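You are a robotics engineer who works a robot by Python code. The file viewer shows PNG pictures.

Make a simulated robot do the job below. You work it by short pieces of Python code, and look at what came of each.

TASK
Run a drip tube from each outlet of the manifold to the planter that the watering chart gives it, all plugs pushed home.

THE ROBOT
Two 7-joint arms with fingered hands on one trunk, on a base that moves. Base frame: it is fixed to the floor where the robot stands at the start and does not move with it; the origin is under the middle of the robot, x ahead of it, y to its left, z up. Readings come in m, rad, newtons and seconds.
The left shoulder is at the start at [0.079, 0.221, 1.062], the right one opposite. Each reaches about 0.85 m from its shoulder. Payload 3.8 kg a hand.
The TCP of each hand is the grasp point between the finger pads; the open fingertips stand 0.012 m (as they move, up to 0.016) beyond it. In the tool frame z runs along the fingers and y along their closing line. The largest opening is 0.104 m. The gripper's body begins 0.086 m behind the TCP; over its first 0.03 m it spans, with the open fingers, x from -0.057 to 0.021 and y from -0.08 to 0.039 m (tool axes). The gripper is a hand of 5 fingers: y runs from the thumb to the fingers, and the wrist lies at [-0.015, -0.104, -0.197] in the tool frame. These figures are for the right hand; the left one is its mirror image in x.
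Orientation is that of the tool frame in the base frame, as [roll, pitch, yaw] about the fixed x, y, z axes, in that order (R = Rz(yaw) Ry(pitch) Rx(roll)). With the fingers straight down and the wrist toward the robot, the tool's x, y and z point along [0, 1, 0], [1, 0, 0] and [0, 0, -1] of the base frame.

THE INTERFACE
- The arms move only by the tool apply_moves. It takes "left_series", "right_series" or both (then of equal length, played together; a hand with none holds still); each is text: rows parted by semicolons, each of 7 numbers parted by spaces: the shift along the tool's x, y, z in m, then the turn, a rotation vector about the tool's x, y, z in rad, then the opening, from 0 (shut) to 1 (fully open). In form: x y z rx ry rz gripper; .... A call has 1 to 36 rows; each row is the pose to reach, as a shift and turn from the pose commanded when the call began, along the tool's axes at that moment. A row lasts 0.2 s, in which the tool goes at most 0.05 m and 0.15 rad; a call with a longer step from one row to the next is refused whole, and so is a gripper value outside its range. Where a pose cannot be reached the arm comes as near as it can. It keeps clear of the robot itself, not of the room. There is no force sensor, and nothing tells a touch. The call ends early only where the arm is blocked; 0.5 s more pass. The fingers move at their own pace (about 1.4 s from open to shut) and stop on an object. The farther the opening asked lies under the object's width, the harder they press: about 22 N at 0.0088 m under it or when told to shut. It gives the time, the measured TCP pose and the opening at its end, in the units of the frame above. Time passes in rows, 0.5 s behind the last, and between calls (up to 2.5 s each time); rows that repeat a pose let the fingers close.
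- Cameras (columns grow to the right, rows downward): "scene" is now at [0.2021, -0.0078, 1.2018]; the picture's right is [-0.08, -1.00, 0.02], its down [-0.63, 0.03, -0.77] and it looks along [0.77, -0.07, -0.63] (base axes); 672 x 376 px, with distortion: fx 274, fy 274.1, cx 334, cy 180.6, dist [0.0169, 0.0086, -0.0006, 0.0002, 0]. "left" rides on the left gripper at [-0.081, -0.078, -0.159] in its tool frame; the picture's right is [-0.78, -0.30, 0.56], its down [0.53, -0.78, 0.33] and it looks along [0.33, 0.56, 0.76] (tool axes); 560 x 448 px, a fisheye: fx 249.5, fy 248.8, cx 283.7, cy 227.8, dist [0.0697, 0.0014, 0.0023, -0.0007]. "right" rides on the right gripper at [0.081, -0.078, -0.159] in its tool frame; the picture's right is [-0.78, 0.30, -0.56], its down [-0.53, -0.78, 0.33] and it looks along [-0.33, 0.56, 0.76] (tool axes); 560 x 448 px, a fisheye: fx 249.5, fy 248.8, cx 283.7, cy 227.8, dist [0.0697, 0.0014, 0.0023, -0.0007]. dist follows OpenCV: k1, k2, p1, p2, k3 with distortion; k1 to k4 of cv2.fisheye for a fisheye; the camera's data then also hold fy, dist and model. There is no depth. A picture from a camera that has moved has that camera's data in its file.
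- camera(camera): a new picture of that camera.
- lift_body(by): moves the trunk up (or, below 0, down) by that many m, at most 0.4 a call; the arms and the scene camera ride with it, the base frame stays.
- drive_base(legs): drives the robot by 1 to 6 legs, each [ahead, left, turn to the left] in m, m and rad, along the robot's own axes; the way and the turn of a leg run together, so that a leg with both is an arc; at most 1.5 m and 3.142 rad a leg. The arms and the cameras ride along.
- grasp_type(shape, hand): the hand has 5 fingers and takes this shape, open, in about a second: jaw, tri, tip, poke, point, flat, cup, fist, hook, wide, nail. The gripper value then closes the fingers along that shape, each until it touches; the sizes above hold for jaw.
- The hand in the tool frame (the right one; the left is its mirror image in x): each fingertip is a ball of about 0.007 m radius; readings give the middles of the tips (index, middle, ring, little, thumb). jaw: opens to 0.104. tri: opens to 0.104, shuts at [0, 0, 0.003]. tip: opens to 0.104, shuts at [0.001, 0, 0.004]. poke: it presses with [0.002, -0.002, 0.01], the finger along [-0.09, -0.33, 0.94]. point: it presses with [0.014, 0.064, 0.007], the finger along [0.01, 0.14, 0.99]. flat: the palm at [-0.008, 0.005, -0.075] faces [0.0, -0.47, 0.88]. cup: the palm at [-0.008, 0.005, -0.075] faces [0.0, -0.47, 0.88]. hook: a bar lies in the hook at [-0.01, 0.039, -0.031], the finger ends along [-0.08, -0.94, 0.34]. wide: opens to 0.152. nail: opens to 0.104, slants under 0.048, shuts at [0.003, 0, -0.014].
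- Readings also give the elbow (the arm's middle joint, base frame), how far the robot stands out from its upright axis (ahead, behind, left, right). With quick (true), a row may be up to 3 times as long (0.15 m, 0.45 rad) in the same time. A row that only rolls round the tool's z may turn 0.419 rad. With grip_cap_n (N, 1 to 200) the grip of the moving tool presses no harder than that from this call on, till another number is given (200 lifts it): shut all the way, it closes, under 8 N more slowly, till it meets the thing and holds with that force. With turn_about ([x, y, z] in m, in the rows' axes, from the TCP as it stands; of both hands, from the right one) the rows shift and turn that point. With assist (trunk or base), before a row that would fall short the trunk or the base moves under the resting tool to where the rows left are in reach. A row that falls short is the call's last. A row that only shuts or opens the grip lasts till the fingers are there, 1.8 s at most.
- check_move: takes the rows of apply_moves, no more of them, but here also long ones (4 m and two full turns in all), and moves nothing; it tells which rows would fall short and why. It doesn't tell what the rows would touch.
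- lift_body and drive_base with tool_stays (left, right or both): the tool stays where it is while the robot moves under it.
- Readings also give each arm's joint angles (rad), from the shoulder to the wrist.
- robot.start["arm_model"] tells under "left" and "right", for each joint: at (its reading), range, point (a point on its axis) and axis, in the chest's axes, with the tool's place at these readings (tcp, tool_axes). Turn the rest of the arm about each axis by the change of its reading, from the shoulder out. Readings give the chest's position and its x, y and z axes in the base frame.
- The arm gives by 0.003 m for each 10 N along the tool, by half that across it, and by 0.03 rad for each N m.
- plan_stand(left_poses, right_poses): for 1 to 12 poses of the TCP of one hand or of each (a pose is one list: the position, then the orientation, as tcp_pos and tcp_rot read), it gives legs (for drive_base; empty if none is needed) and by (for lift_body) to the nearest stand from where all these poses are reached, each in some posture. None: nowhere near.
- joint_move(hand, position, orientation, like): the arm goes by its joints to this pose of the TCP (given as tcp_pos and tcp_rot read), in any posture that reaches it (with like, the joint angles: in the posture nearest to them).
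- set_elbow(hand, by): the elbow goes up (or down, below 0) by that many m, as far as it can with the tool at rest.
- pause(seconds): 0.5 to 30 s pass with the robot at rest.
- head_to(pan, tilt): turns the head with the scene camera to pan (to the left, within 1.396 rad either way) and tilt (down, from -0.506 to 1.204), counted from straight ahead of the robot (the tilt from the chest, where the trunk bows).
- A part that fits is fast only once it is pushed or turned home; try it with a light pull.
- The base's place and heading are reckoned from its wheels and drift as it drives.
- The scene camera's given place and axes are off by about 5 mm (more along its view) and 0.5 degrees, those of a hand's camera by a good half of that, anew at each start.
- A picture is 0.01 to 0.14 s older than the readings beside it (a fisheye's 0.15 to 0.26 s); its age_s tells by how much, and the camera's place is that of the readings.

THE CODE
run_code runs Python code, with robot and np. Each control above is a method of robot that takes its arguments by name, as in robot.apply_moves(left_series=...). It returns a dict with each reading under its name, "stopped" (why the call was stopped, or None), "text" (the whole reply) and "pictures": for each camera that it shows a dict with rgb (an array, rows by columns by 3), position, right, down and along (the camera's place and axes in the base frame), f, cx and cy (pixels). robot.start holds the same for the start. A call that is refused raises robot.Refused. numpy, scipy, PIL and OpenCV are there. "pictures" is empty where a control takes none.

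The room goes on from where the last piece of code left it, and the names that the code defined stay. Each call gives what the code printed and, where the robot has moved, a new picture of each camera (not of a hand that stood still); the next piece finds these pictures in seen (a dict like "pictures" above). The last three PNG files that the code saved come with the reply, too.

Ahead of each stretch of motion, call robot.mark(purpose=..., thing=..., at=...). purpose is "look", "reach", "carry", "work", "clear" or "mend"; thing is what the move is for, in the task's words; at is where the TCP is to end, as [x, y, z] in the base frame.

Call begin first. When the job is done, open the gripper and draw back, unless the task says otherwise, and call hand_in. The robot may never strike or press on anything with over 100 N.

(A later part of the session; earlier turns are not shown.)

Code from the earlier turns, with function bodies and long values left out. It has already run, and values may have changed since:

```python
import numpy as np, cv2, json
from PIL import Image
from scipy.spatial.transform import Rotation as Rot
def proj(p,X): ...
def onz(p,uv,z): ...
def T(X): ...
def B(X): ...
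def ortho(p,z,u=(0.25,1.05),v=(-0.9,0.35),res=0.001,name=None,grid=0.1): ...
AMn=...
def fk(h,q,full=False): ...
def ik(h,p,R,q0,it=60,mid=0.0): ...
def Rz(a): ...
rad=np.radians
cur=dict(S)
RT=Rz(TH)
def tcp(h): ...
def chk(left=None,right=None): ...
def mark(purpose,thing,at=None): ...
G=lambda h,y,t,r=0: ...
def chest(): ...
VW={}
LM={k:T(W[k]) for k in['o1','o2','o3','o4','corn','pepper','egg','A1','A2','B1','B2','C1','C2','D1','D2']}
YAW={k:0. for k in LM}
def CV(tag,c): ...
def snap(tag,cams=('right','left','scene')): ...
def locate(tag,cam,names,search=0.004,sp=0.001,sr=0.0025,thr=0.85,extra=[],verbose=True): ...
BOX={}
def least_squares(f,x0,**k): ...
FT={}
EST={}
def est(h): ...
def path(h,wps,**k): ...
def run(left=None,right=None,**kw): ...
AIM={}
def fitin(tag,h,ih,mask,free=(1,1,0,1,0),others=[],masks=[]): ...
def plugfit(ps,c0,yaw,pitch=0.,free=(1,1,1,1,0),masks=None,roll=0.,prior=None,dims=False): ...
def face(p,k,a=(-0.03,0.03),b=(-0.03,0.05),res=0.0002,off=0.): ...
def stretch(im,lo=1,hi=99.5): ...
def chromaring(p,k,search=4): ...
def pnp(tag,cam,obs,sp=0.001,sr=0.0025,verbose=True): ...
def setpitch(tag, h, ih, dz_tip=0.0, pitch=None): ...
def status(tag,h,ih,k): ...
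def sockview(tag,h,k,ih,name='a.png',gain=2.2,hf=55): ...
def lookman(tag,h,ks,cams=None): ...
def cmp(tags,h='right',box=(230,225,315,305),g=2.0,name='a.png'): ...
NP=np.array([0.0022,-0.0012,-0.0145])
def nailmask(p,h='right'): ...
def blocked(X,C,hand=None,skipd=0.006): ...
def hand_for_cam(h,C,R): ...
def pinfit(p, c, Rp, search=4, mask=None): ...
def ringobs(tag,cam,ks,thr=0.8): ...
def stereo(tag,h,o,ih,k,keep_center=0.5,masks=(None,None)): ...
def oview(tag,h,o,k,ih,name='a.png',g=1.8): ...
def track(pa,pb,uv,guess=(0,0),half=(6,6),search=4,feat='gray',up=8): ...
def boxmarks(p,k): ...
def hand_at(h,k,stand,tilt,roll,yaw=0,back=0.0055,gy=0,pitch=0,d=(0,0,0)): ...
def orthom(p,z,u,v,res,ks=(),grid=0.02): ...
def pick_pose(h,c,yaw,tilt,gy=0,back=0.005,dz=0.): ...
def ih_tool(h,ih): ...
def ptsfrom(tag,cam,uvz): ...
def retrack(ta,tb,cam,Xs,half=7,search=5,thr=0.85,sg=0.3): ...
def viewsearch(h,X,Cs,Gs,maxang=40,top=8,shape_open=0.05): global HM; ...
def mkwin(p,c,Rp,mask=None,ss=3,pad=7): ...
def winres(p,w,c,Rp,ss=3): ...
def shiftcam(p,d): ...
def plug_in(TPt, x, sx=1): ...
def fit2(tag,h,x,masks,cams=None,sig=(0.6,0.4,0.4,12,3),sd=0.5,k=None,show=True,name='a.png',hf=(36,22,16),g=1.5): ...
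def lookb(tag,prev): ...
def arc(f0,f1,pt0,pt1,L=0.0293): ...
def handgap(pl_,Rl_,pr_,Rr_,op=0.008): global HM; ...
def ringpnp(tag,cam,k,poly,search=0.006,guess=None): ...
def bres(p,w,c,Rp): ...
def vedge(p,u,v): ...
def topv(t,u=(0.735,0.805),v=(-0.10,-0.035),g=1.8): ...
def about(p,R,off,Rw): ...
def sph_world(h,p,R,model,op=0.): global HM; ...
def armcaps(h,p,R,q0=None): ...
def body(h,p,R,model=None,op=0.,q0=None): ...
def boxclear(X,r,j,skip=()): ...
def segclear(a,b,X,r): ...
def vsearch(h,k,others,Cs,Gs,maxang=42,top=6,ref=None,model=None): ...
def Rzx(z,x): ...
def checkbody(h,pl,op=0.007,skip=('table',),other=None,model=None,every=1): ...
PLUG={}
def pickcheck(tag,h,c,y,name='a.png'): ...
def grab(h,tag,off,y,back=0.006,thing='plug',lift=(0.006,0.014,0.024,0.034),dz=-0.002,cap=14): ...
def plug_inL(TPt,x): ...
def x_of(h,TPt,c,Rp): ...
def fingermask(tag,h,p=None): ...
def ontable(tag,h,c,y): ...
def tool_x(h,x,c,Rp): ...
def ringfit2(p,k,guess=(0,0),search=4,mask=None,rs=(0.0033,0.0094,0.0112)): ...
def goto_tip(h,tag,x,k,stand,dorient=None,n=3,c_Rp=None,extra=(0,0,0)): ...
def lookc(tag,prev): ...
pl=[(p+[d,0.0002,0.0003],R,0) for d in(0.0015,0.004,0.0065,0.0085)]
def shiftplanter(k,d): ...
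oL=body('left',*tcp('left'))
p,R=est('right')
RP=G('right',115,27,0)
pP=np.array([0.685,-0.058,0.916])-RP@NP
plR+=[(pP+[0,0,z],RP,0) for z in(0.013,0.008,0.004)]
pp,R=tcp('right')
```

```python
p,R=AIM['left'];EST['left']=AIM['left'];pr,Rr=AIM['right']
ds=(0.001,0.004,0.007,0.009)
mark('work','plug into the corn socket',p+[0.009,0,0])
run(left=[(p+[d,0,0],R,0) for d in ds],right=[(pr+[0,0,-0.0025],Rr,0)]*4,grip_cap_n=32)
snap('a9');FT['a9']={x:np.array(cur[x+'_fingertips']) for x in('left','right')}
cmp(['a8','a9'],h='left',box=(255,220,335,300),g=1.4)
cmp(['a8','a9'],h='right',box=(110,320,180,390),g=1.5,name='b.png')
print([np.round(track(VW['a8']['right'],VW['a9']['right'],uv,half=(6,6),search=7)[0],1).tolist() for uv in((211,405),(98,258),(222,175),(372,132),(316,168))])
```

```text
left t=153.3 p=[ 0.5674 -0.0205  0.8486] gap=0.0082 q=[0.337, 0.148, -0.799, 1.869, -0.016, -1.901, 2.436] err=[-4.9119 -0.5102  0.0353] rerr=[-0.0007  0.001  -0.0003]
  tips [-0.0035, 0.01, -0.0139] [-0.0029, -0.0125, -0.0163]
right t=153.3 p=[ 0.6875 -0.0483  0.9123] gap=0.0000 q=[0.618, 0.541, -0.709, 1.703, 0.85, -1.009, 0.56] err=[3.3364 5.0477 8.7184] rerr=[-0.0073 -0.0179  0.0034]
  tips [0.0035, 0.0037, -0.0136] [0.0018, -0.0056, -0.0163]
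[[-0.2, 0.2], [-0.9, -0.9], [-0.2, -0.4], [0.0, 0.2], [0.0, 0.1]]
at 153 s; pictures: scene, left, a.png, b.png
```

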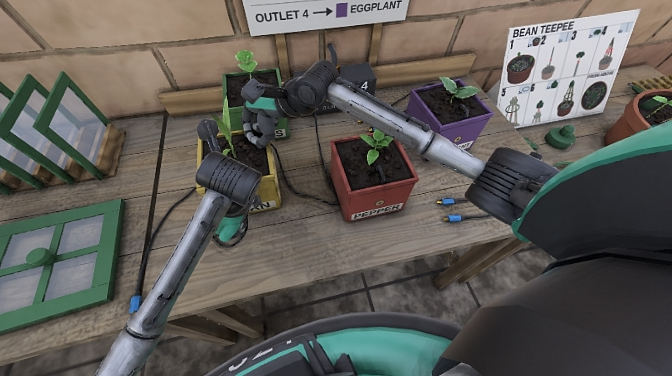

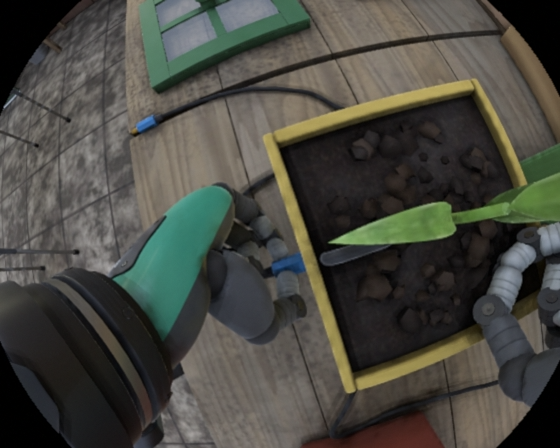

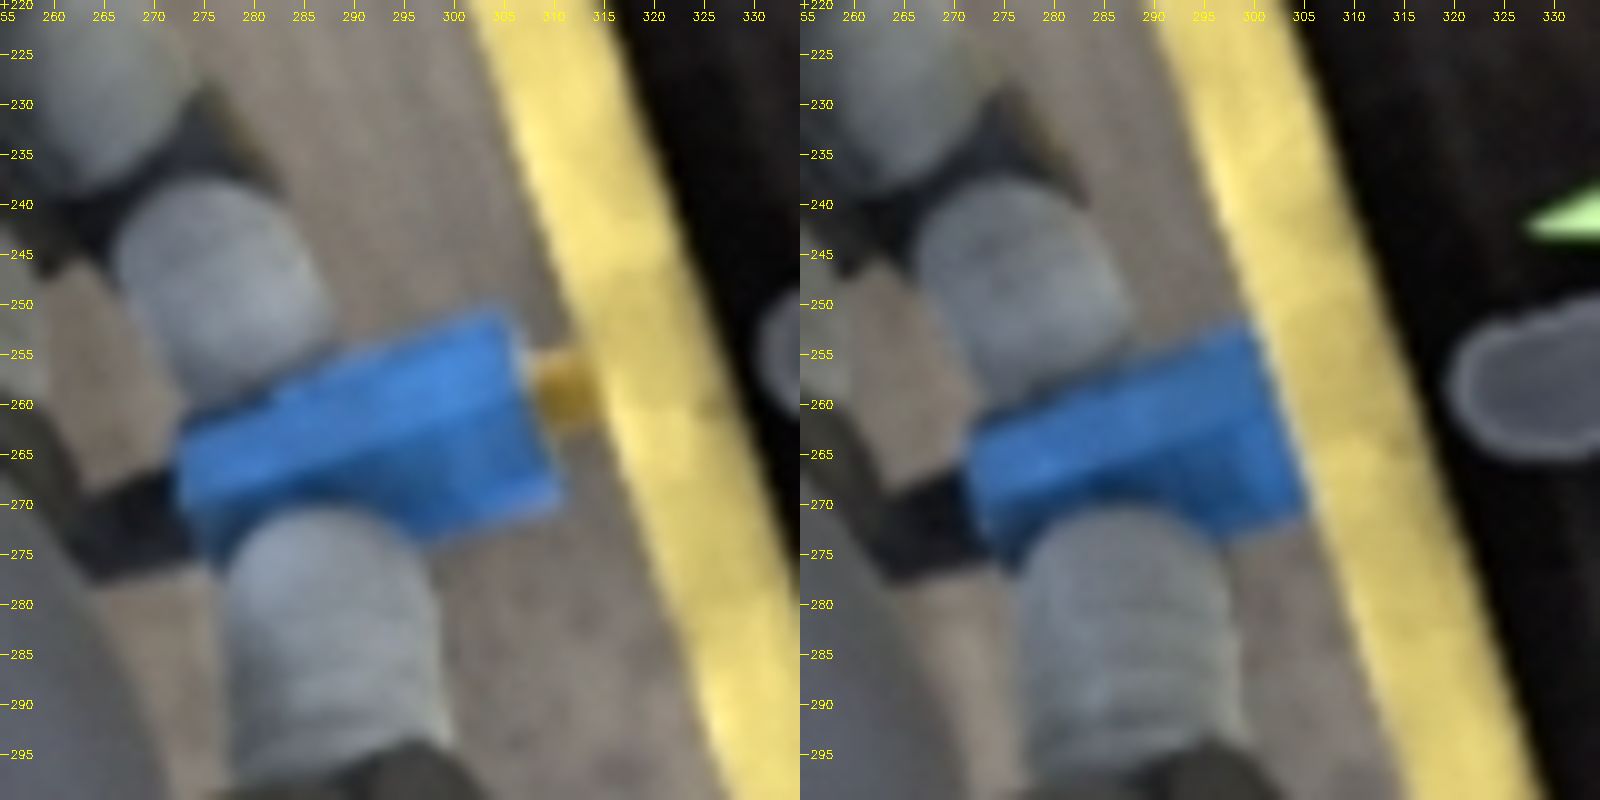

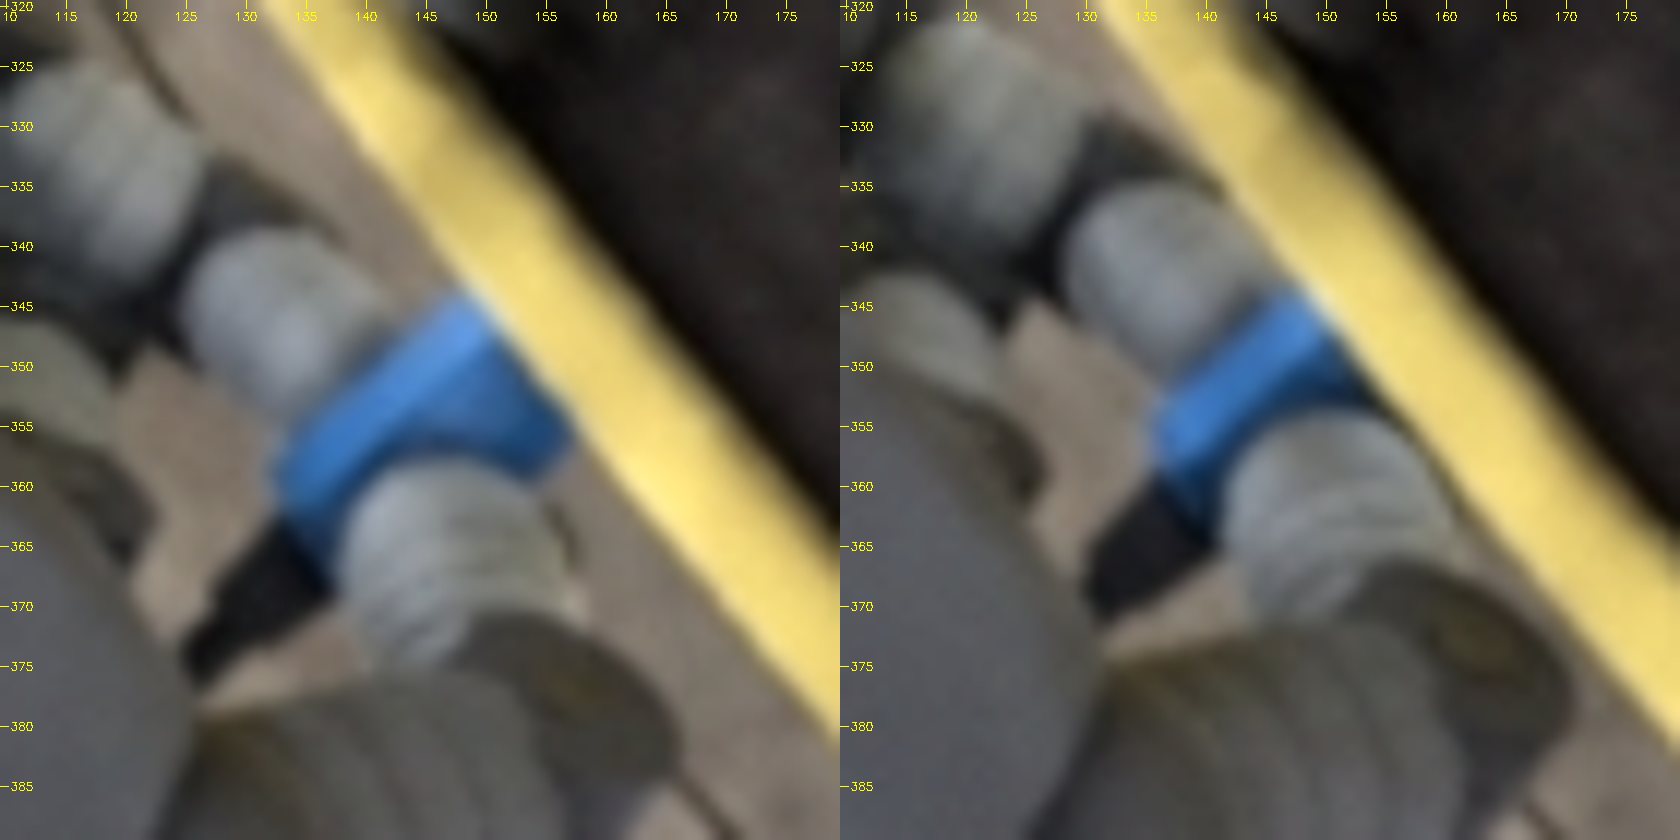

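```python
p,R=AIM['left'];EST['left']=AIM['left']
mark('work','plug into the corn socket',p+[0.004,0,0])
run(left=[(p+[d,0,0],R,0) for d in(0.002,0.004)])
snap('a10');FT['a10']={x:np.array(cur[x+'_fingertips']) for x in('left','right')}
cmp(['a9','a10'],h='right',box=(110,320,180,390),g=1.5,name='b.png')
def prog(ta,tb):
    print('right cam: planter',[np.round(track(VW[ta]['right'],VW[tb]['right'],uv,half=(6,6),search=7)[0],2).tolist() for uv in((211,405),(98,258))],'plug',track(VW[ta]['right'],VW[tb]['right'],(137,358),half=(4,4),search=5,feat='blue'),
     '\nleft cam: spout',track(VW[ta]['left'],VW[tb]['left'],(324,258),half=(6,6),search=8),'plug',track(VW[ta]['left'],VW[tb]['left'],(274,267),half=(5,5),search=5,feat='blue'))
prog('a9','a10')
```

```text
left t=154.2 p=[ 0.5699 -0.0181  0.8496] gap=0.0080 q=[0.344, 0.145, -0.796, 1.861, -0.014, -1.899, 2.433] err=[-6.4075  1.8495  1.0353] rerr=[-0.0007  0.001  -0.0003]
  tips [-0.0029, 0.0095, -0.0144] [-0.0029, -0.0125, -0.0163]
right cam: planter [[-0.5, -2.0], [2.0, -2.25]] plug (array([ 0.375, -2.25 ]), 0.9924325942993164) 
left cam: spout (array([-1.75 ,  0.875]), 0.981690526008606) plug (array([-1.   , -0.375]), 0.9831148982048035)
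at 155 s; pictures: scene, b.png
```

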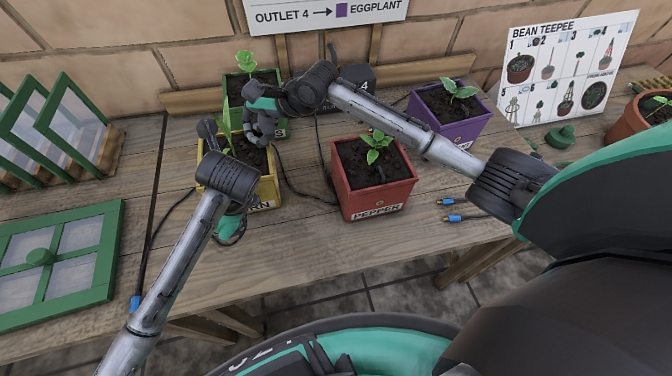

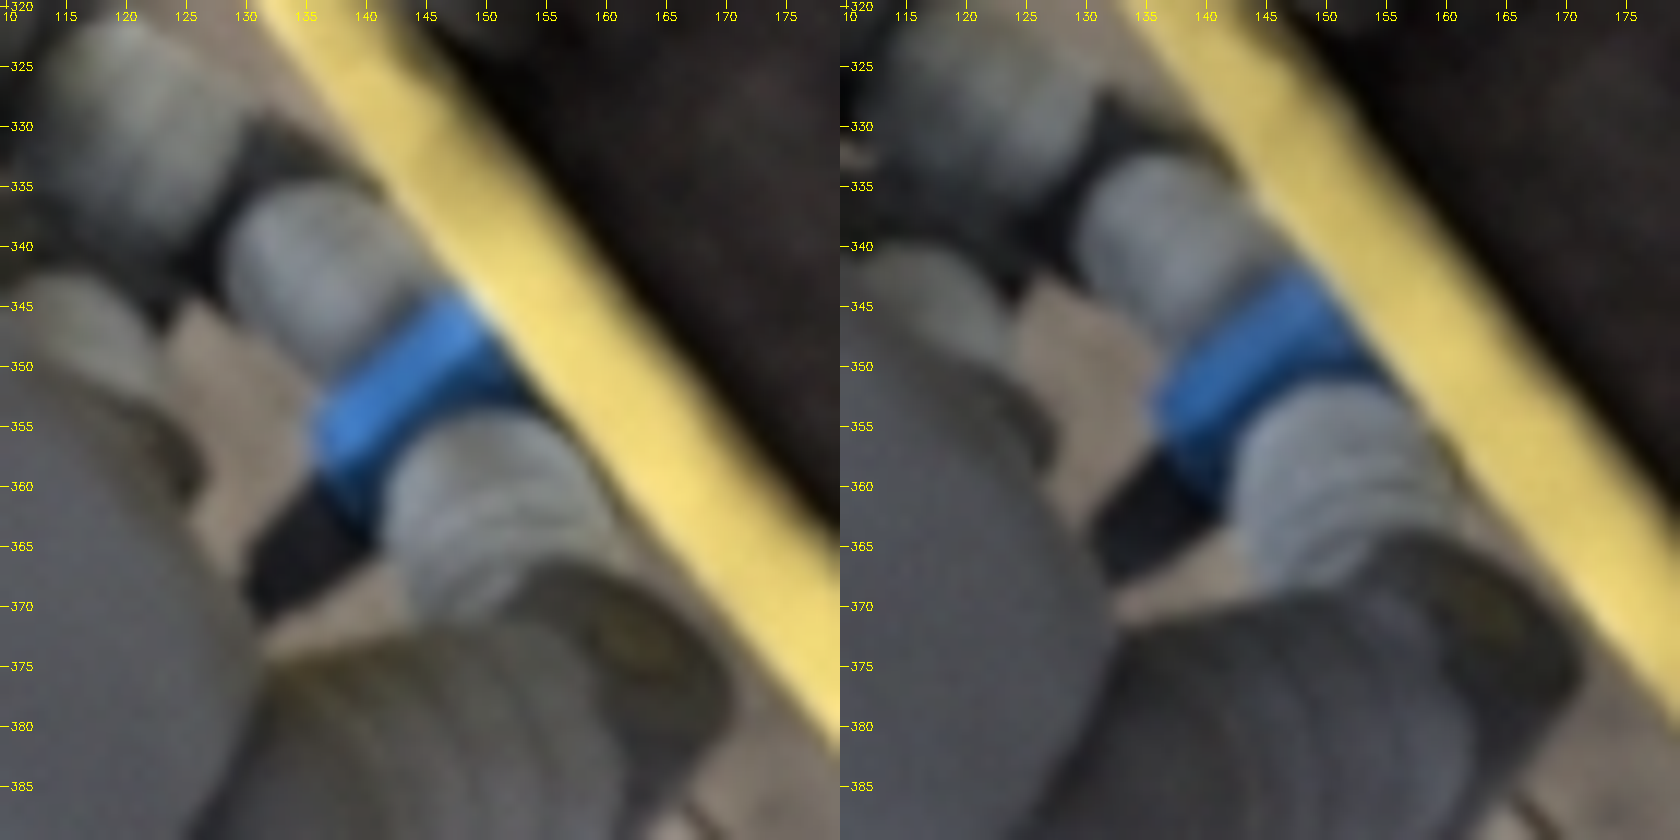

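```python
p,R=AIM['left'];EST['left']=AIM['left']
mark('work','plug in the corn socket',p+[-0.013,0,0])
run(left=[(p+[d,0,0],R,0) for d in(-0.003,-0.006)],grip_cap_n=20)
run(left=[(p+[d,0,0],R,0) for d in(-0.0065,-0.009,-0.012,-0.014)],grip_cap_n=4)
snap('a11');FT['a11']={x:np.array(cur[x+'_fingertips']) for x in('left','right')}
prog('a10','a11')
cmp(['a10','a11'],h='right',box=(110,320,180,390),g=1.5,name='b.png')
cmp(['a10','a11'],h='left',box=(255,220,335,300),g=1.4)
```

```text
left t=156.2 p=[ 0.5673 -0.0191  0.8504] gap=0.0073 q=[0.335, 0.148, -0.798, 1.873, -0.019, -1.901, 2.435] err=[-2.9545  0.8233  1.8353] rerr=[-0.0011 -0.0012 -0.0016]
  tips [-0.0029, 0.0095, -0.0144] [-0.0026, -0.0123, -0.015]
left t=157.7 p=[ 0.5651 -0.0172  0.8495] gap=0.0076 q=[0.325, 0.155, -0.798, 1.89, -0.023, -1.904, 2.436] err=[2.7852 2.7984 0.9353] rerr=[ 0.0001 -0.0019 -0.0013]
  tips [-0.0039, 0.0104, -0.0128] [-0.0046, -0.0135, -0.0148]
right cam: planter [[-0.12, 1.0], [-0.88, 0.12]] plug (array([-1.  ,  1.25]), 0.9586338400840759) 
left cam: spout (array([ 8. , -1.5]), 0.5057641267776489) plug (array([ 5., -1.]), 0.9214288592338562)
at 159 s; pictures: scene, left, b.png, a.png
```

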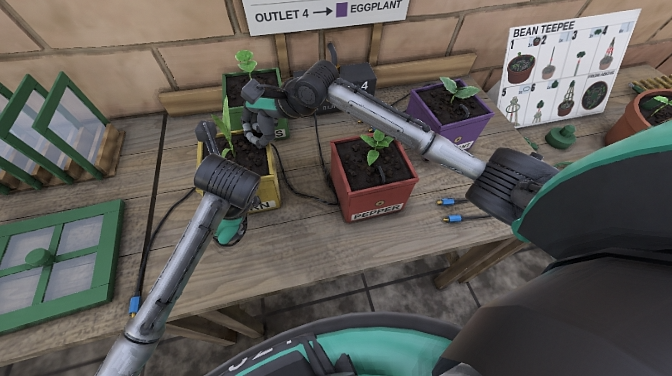

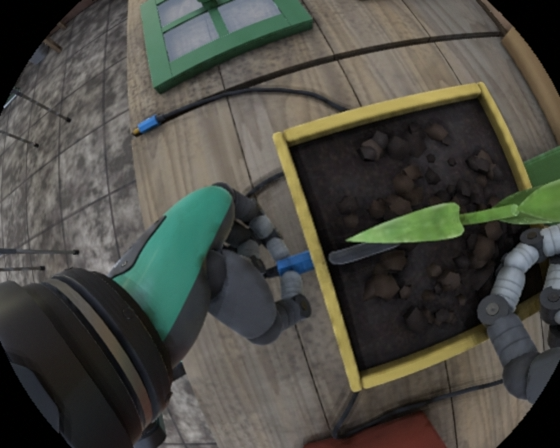

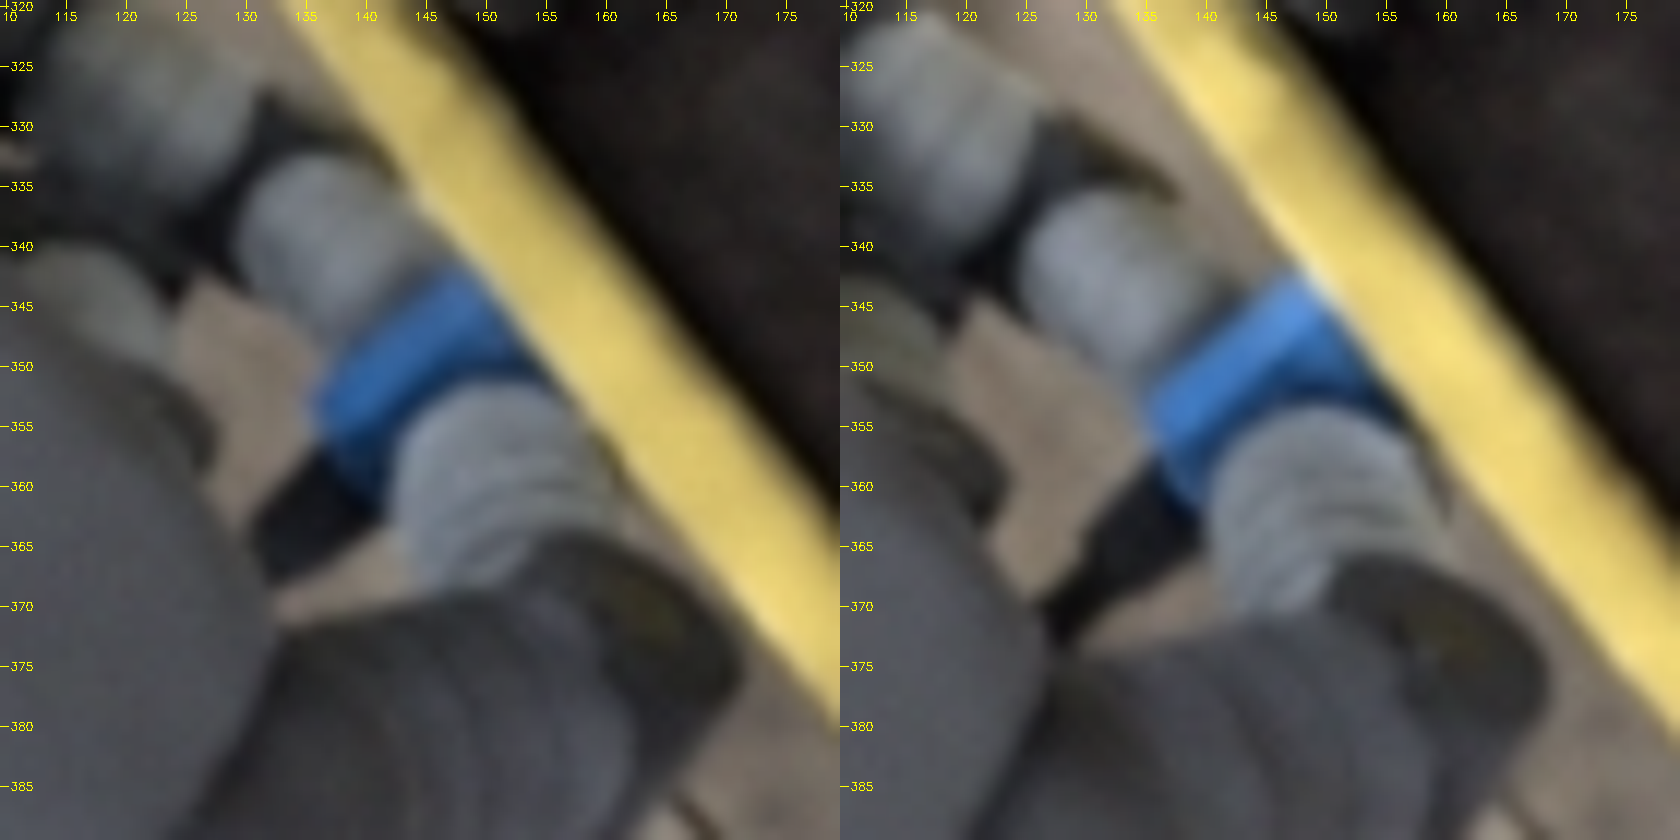

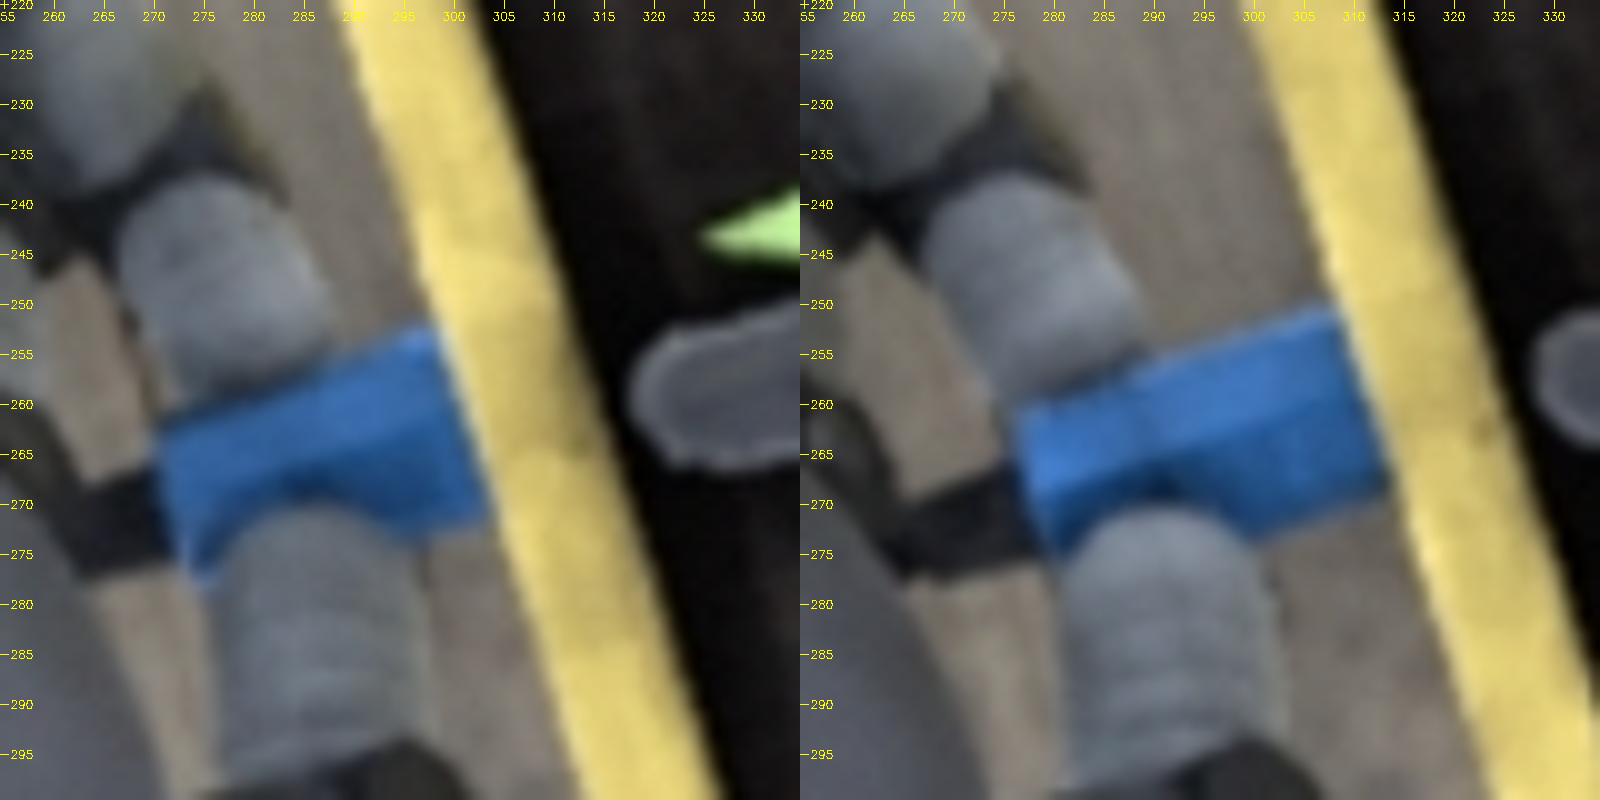

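```python
locate('a11','scene',['o3','o4','pepper','egg']);s=CV('a11','scene');q=CV('a11','left')
c=T(onz(s,(134,304),0.8086));f=plugfit([s],c,rad(165),free=(1,1,0,1,0));print(f[0],np.degrees(f[1]));PLUG['A1']=(f[0],f[1])
f=plugfit([q],f[0],f[1],free=(1,1,0,1,0));print(f[0],np.degrees(f[1]))
for k,y in(('C1',82),('C2',82)):
    f=plugfit([s],LM[k],rad(y),free=(1,1,0,1,0));PLUG[k]=(f[0],f[1]);print(k,f[0],np.degrees(f[1]))
for k,c in(('D1',[0.8164,-0.355,0.8065]),('D2',[0.776,-0.372,0.8065])):
    f=plugfit([CV('b24','left'),CV('b24','scene')],c,rad(113),free=(1,1,0,1,0));PLUG[k]=(f[0],f[1]);print(k,f[0],np.degrees(f[1]))
Image.fromarray(ortho(s,0.806,(0.33,0.98),(-0.85,0.3),0.0007)).save('a.png')
Image.fromarray(np.hstack([cv2.resize(VW[t][c]['rgb'],None,fx=1.6,fy=1.6) for t,c in(('a1','left'),('a4','right'))])).save('b.png')
print(cur['stands out'],cur['trunk travel left (down, up)'],chest()[0],cur['robot x, y, heading'])
```

```text
a11 scene  pepper(0.3,-0.1|0.88) egg(0.1,-0.1|0.92)
 ex [-0.1623  0.2883  0.0606  0.3836  0.0337 -0.1459] res [0.1 0.1]
[0.4428 0.1986 0.8086] 179.741574410488
[0.4465 0.192  0.8086] 182.5584269755044
C1 [ 0.5077 -0.4567  0.8088] 82.07921393627217
C2 [ 0.465  -0.4513  0.8086] 82.13905098397586
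D1 [ 0.8161 -0.3542  0.8065] 113.26416184610987
D2 [ 0.7765 -0.3718  0.8065] 113.330376735306
[0.577, 0.356, 0.332, 0.434] [-0.312, 0.145] [ 0.1528 -0.1029  1.242 ] [0.1823, -0.0688, 0.367]
at 159 s; pictures: a.png, b.png
```

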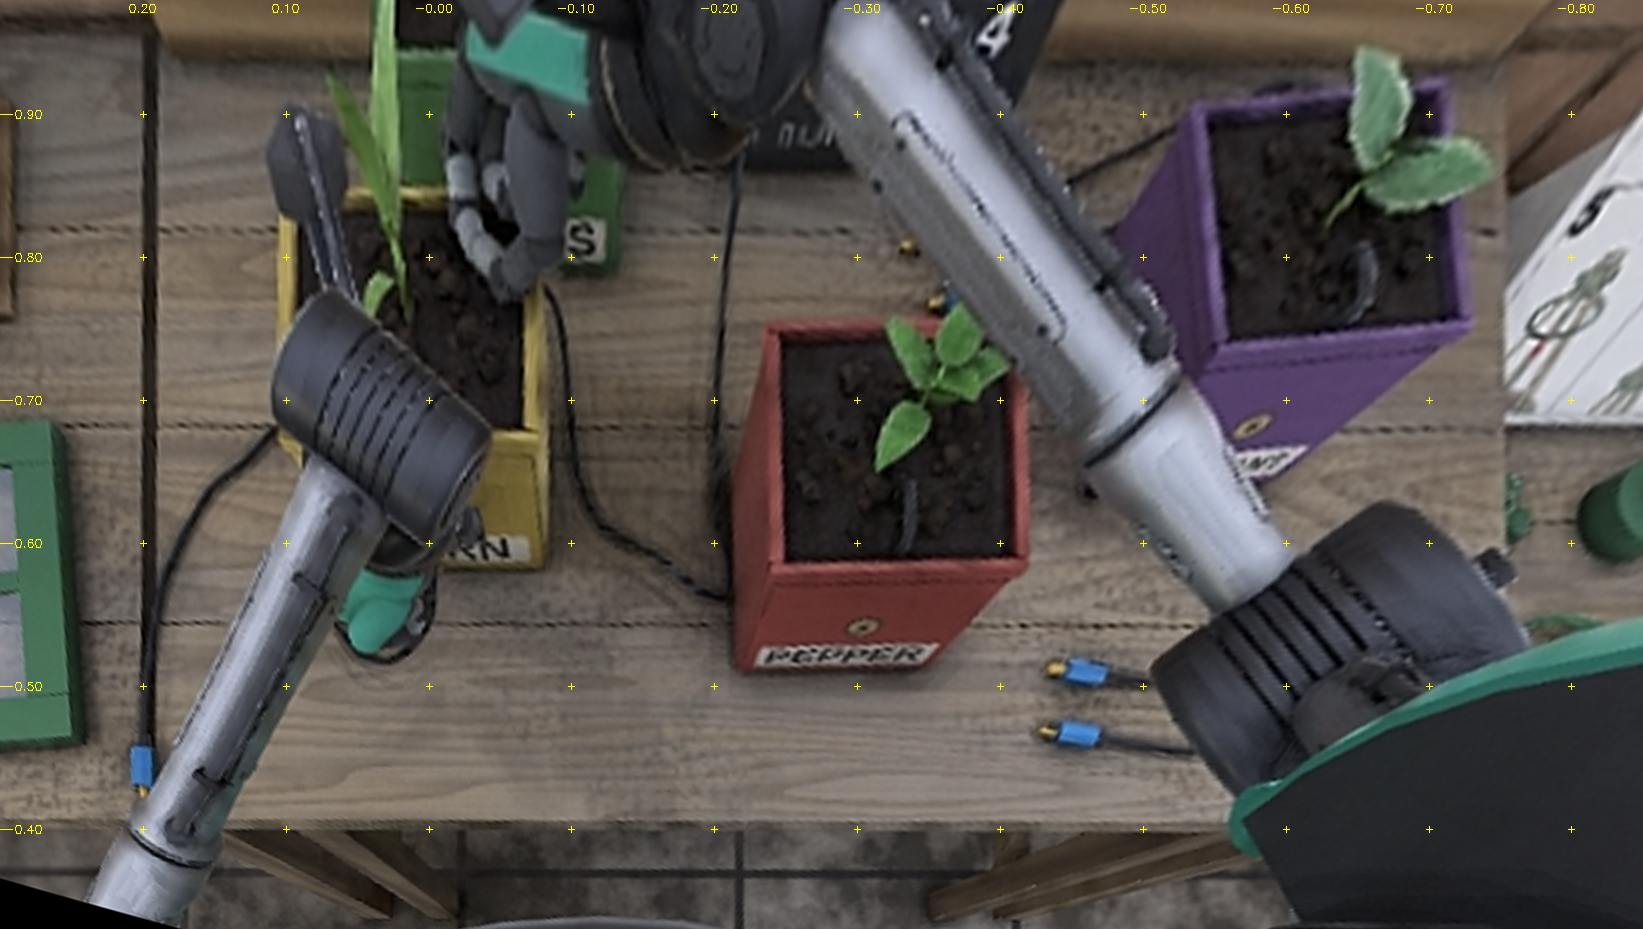

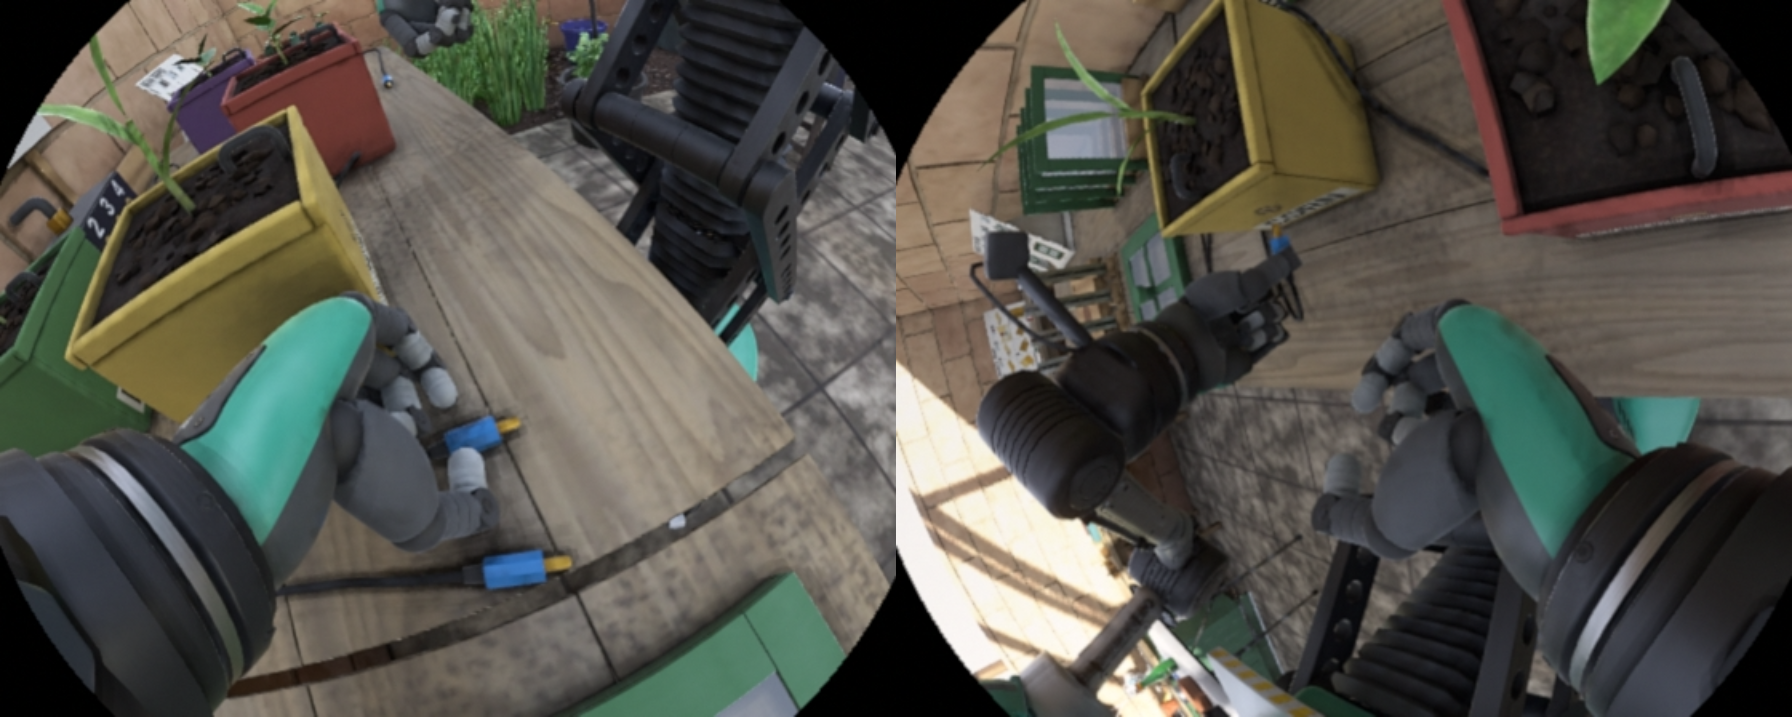

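```python
a=ortho(q,0.8016,(0.39,0.56),(0.12,0.30),0.0002,grid=0.02);b=ortho(s,0.8016,(0.39,0.56),(0.12,0.30),0.0002,grid=0.02)
Image.fromarray(np.hstack([a,b])).save('a.png')
Image.fromarray(np.hstack([ortho(CV('b0','right'),0.8016,(0.39,0.56),(0.12,0.30),0.0002,grid=0.02),ortho(CV('a3l','left'),0.8016,(0.39,0.56),(0.12,0.30),0.0002,grid=0.02)])).save('b.png')
```

```text
at 159 s; pictures: a.png, b.png
```

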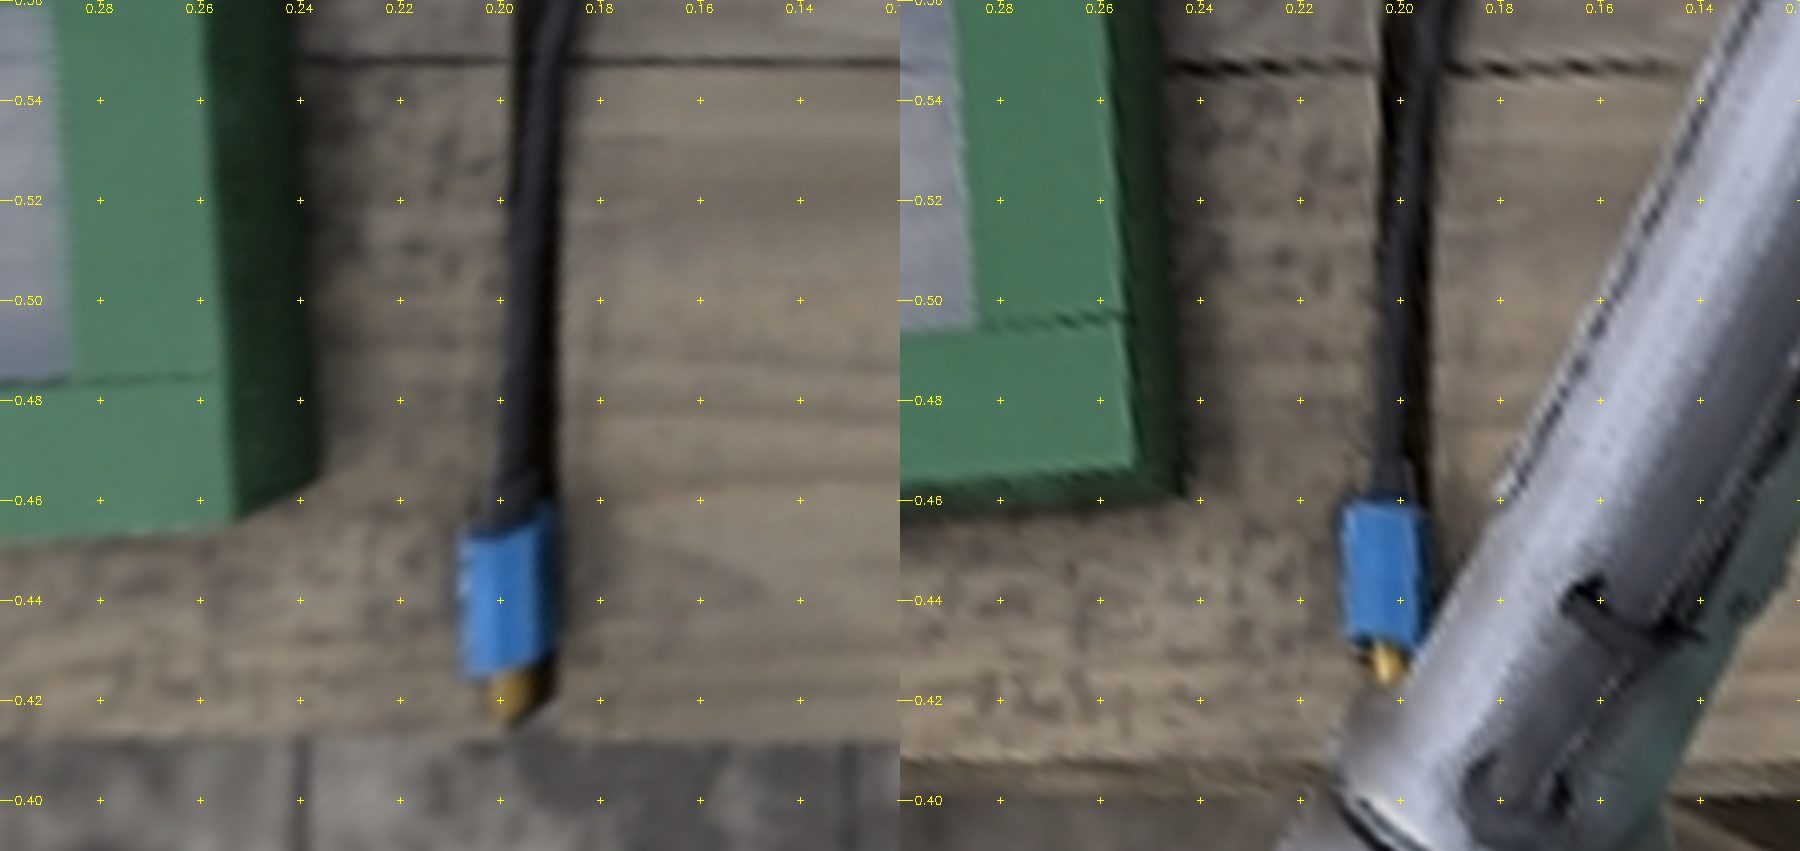

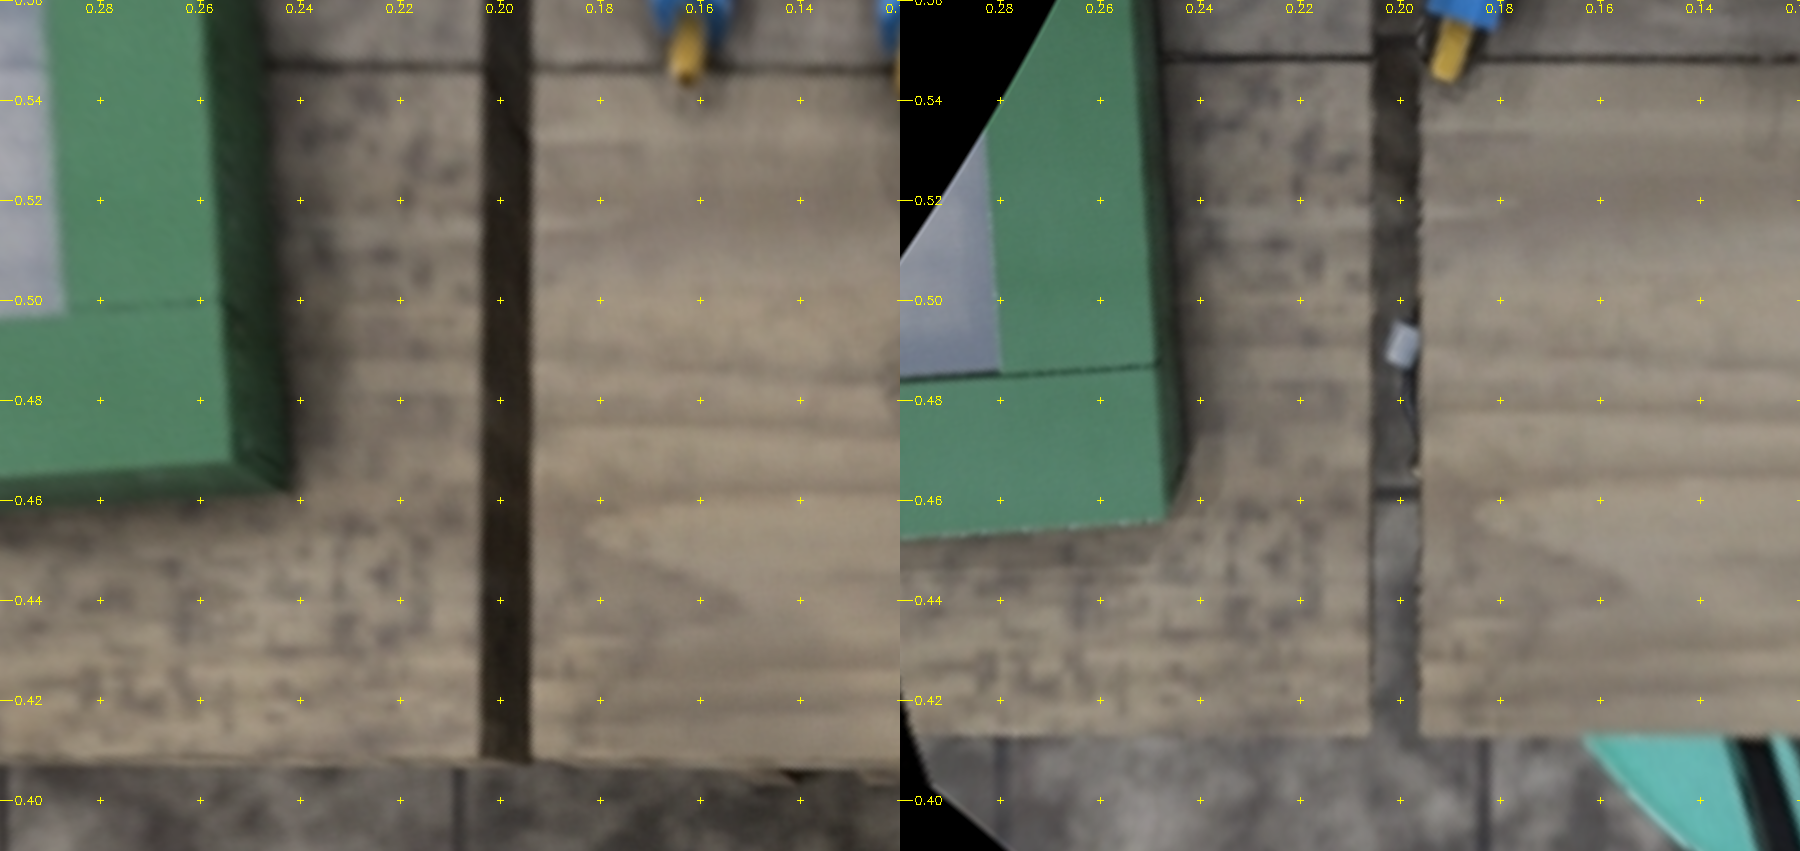

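```python
def toB(p,R): return [float(x) for x in np.r_[B(p),Rot.from_matrix(RT@R).as_euler('xyz')]]
def press_pose(h,k,duv,g,z=0.922):
    R=G(h,*g);P=LM[k]+Rz(YAW[k])@[duv[0],duv[1],0];P[2]=z;return P-R@(NP*[1 if h=='right' else -1,1,1]),R
POSES={'Lo2':('left',hand_at('left','o2',-0.014,24,6)),'Ro3':('right',hand_at('right','o3',-0.014,24,24)),'Ro4':('right',hand_at('right','o4',-0.014,24,24)),
'Rpep':('right',hand_at('right','pepper',0.012,24,24)),'Regg':('right',hand_at('right','egg',0.0,24,24)),
'RC1':('right',pick_pose('right',*PLUG['C1'],24)),'RC2':('right',pick_pose('right',*PLUG['C2'],24)),'RD1':('right',pick_pose('right',*PLUG['D1'],24)),'RD2':('right',pick_pose('right',*PLUG['D2'],24)),
'Lpep':('left',press_pose('left','pepper',(0.04,0.04),(-105,27,0))),'Legg':('left',press_pose('left','egg',(0.04,0.04),(-105,35,0)))}
for ks in(list(POSES),['Lo2'],[k for k in POSES if k!='Lo2']):
    a={h+'_poses':[toB(*POSES[k][1]) for k in ks if POSES[k][0]==h] for h in('left','right')};a={k:v for k,v in a.items() if v}
    try: r=robot.plan_stand(**a);print(ks,r['text'])
    except robot.Refused as e: print(e)
```

```text
['Lo2', 'Ro3', 'Ro4', 'Rpep', 'Regg', 'RC1', 'RC2', 'RD1', 'RD2', 'Lpep', 'Legg'] legs: None
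by: None
['Lo2'] legs: [[0.075, -0.3, 0.0]]
by: -0.2
['Ro3', 'Ro4', 'Rpep', 'Regg', 'RC1', 'RC2', 'RD1', 'RD2', 'Lpep', 'Legg'] legs: None
by: None
at 161 s; pictures: scene
```

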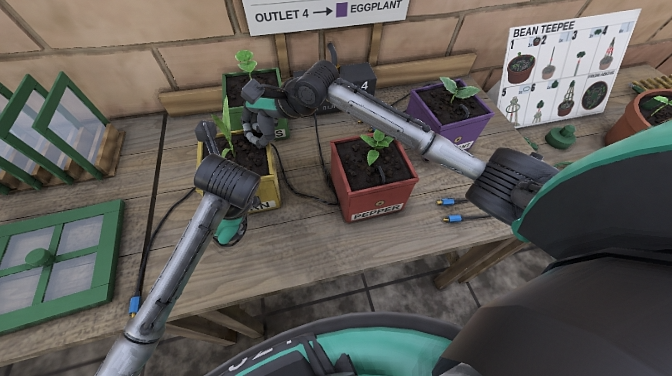

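```python
bx,by,bh=cur['robot x, y, heading'];q=CV('a1','left')
def barres(z):
    P=[np.array([bx,by,0])+Rz(bh)@[z[0],s_*z[1],z[2]] for s_ in(1,-1)];return np.r_[proj(q,P[0])-[489,111],proj(q,P[1])-[357,61]]
r=least_squares(barres,[0.15,0.1,0.75]);print('front bar: ahead, half width, z',r.x,r.fun)
pc,Rc=chest();base=np.r_[T([bx,by,0])[:2],0];hd0=bh-0.1949;pcl=Rz(-hd0)@(pc-base);Rcl=Rz(-hd0)@Rc;print(base,np.degrees(hd0),pcl,Rcl)
QS={}
def reach(h,p,R,stand,dz=0.,q0s=None):
    b=np.array([stand[0],stand[1],0]);Rb=Rz(rad(stand[2]));pc=b+Rb@(pcl+[0,0,dz]);Rc=Rb@Rcl;best=None
    for q0 in q0s or([0.6,0.3,-0.6,1.3,0.2,-1.5,2.0],[0.3,0.5,-0.9,1.8,0.5,-1.3,0.7]):
        q,e=ik(h,Rc.T@(p-pc),Rc.T@R,q0,50,mid=0.15);pts=fk(h,q,True)[2];rng=AMn[h]['rng'];m=np.minimum(q-rng[:,0],rng[:,1]-q);o=(e>0.001,-min(m.min(),0.15),e,np.linalg.norm(pts[5]-pts[1]),q,Rc@pts[3]+pc)
        if best is None or o[:2]<best[:2]: best=o
    return best
def standrep(stand,ks,dz=0.):
    s=''
    for k in ks:
        h,(p,R)=POSES[k];o=reach(h,p,R,stand,dz);s+=' %s:%s%.2f/%.2f'%(k,'X' if o[0] else '',o[3],-o[1])
    print(stand,dz,s)
for stand in((0.2,-0.33,-15),(0.22,-0.33,-8),(0.22,-0.38,0),(0.2,-0.28,-20),(0.22,-0.3,0),(0.2,-0.25,10),(0.2,-0.25,0),(0.2,-0.2,0)):
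    standrep(stand,list(POSES))
```

```text
front bar: ahead, half width, z [0.1056 0.1273 0.799 ] [-2.0928  3.5486  1.8798 -5.4567]
[ 0.1655 -0.1028  0.    ] 9.860603654201467 [-0.0126  0.0021  1.242 ] [[ 0.9985 -0.0011  0.0553]
 [ 0.0011  1.      0.0003]
 [-0.0553 -0.0003  0.9985]]
(0.2, -0.33, -15) 0.0  Lo2:0.59/0.15 Ro3:X0.62/0.00 Ro4:X0.62/0.00 Rpep:0.41/0.15 Regg:0.40/0.15 RC1:0.35/0.15 RC2:0.33/0.15 RD1:X0.62/0.15 RD2:0.62/0.15 Lpep:0.25/0.01 Legg:0.43/0.15
(0.22, -0.33, -8) 0.0  Lo2:0.60/0.15 Ro3:X0.62/0.00 Ro4:0.62/0.09 Rpep:0.39/0.15 Regg:0.36/0.15 RC1:0.32/0.15 RC2:0.30/0.15 RD1:0.61/0.15 RD2:0.57/0.15 Lpep:0.26/0.03 Legg:0.44/0.15
(0.22, -0.38, 0) 0.0  Lo2:0.61/0.15 Ro3:X0.62/0.00 Ro4:0.61/0.15 Rpep:0.41/0.08 Regg:0.34/0.15 RC1:0.31/0.15 RC2:0.30/0.15 RD1:0.59/0.15 RD2:0.55/0.15 Lpep:0.28/0.12 Legg:0.44/0.15
(0.2, -0.28, -20) 0.0  Lo2:0.60/0.15 Ro3:X0.62/0.00 Ro4:X0.61/0.05 Rpep:0.38/0.15 Regg:0.41/0.15 RC1:0.37/0.15 RC2:0.34/0.15 RD1:X0.62/0.15 RD2:X0.62/0.15 Lpep:X0.25/0.00 Legg:0.44/0.15
(0.22, -0.3, 0) 0.0  Lo2:X0.62/0.00 Ro3:0.60/0.15 Ro4:0.58/0.15 Rpep:0.35/0.15 Regg:0.33/0.15 RC1:0.31/0.15 RC2:0.29/0.14 RD1:0.58/0.15 RD2:0.55/0.15 Lpep:0.29/0.13 Legg:0.48/0.15
(0.2, -0.25, 10) 0.0  Lo2:X0.62/0.00 Ro3:0.56/0.15 Ro4:0.55/0.15 Rpep:0.30/0.15 Regg:0.32/0.15 RC1:0.31/0.15 RC2:0.29/0.15 RD1:0.57/0.15 RD2:0.53/0.15 Lpep:0.35/0.15 Legg:0.56/0.15
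(0.2, -0.25, 0) 0.0  Lo2:X0.62/0.00 Ro3:0.60/0.15 Ro4:0.58/0.15 Rpep:0.32/0.15 Regg:0.35/0.15 RC1:0.32/0.15 RC2:0.30/0.15 RD1:0.60/0.15 RD2:0.56/0.15 Lpep:0.31/0.15 Legg:0.53/0.15
(0.2, -0.2, 0) 0.0  Lo2:X0.62/0.00 Ro3:0.58/0.15 Ro4:0.57/0.15 Rpep:0.29/0.15 Regg:0.36/0.15 RC1:0.34/0.15 RC2:0.32/0.15 RD1:0.60/0.15 RD2:0.57/0.15 Lpep:0.33/0.15 Legg:0.56/0.15
at 161 s; pictures: none, as the robot has not moved
```

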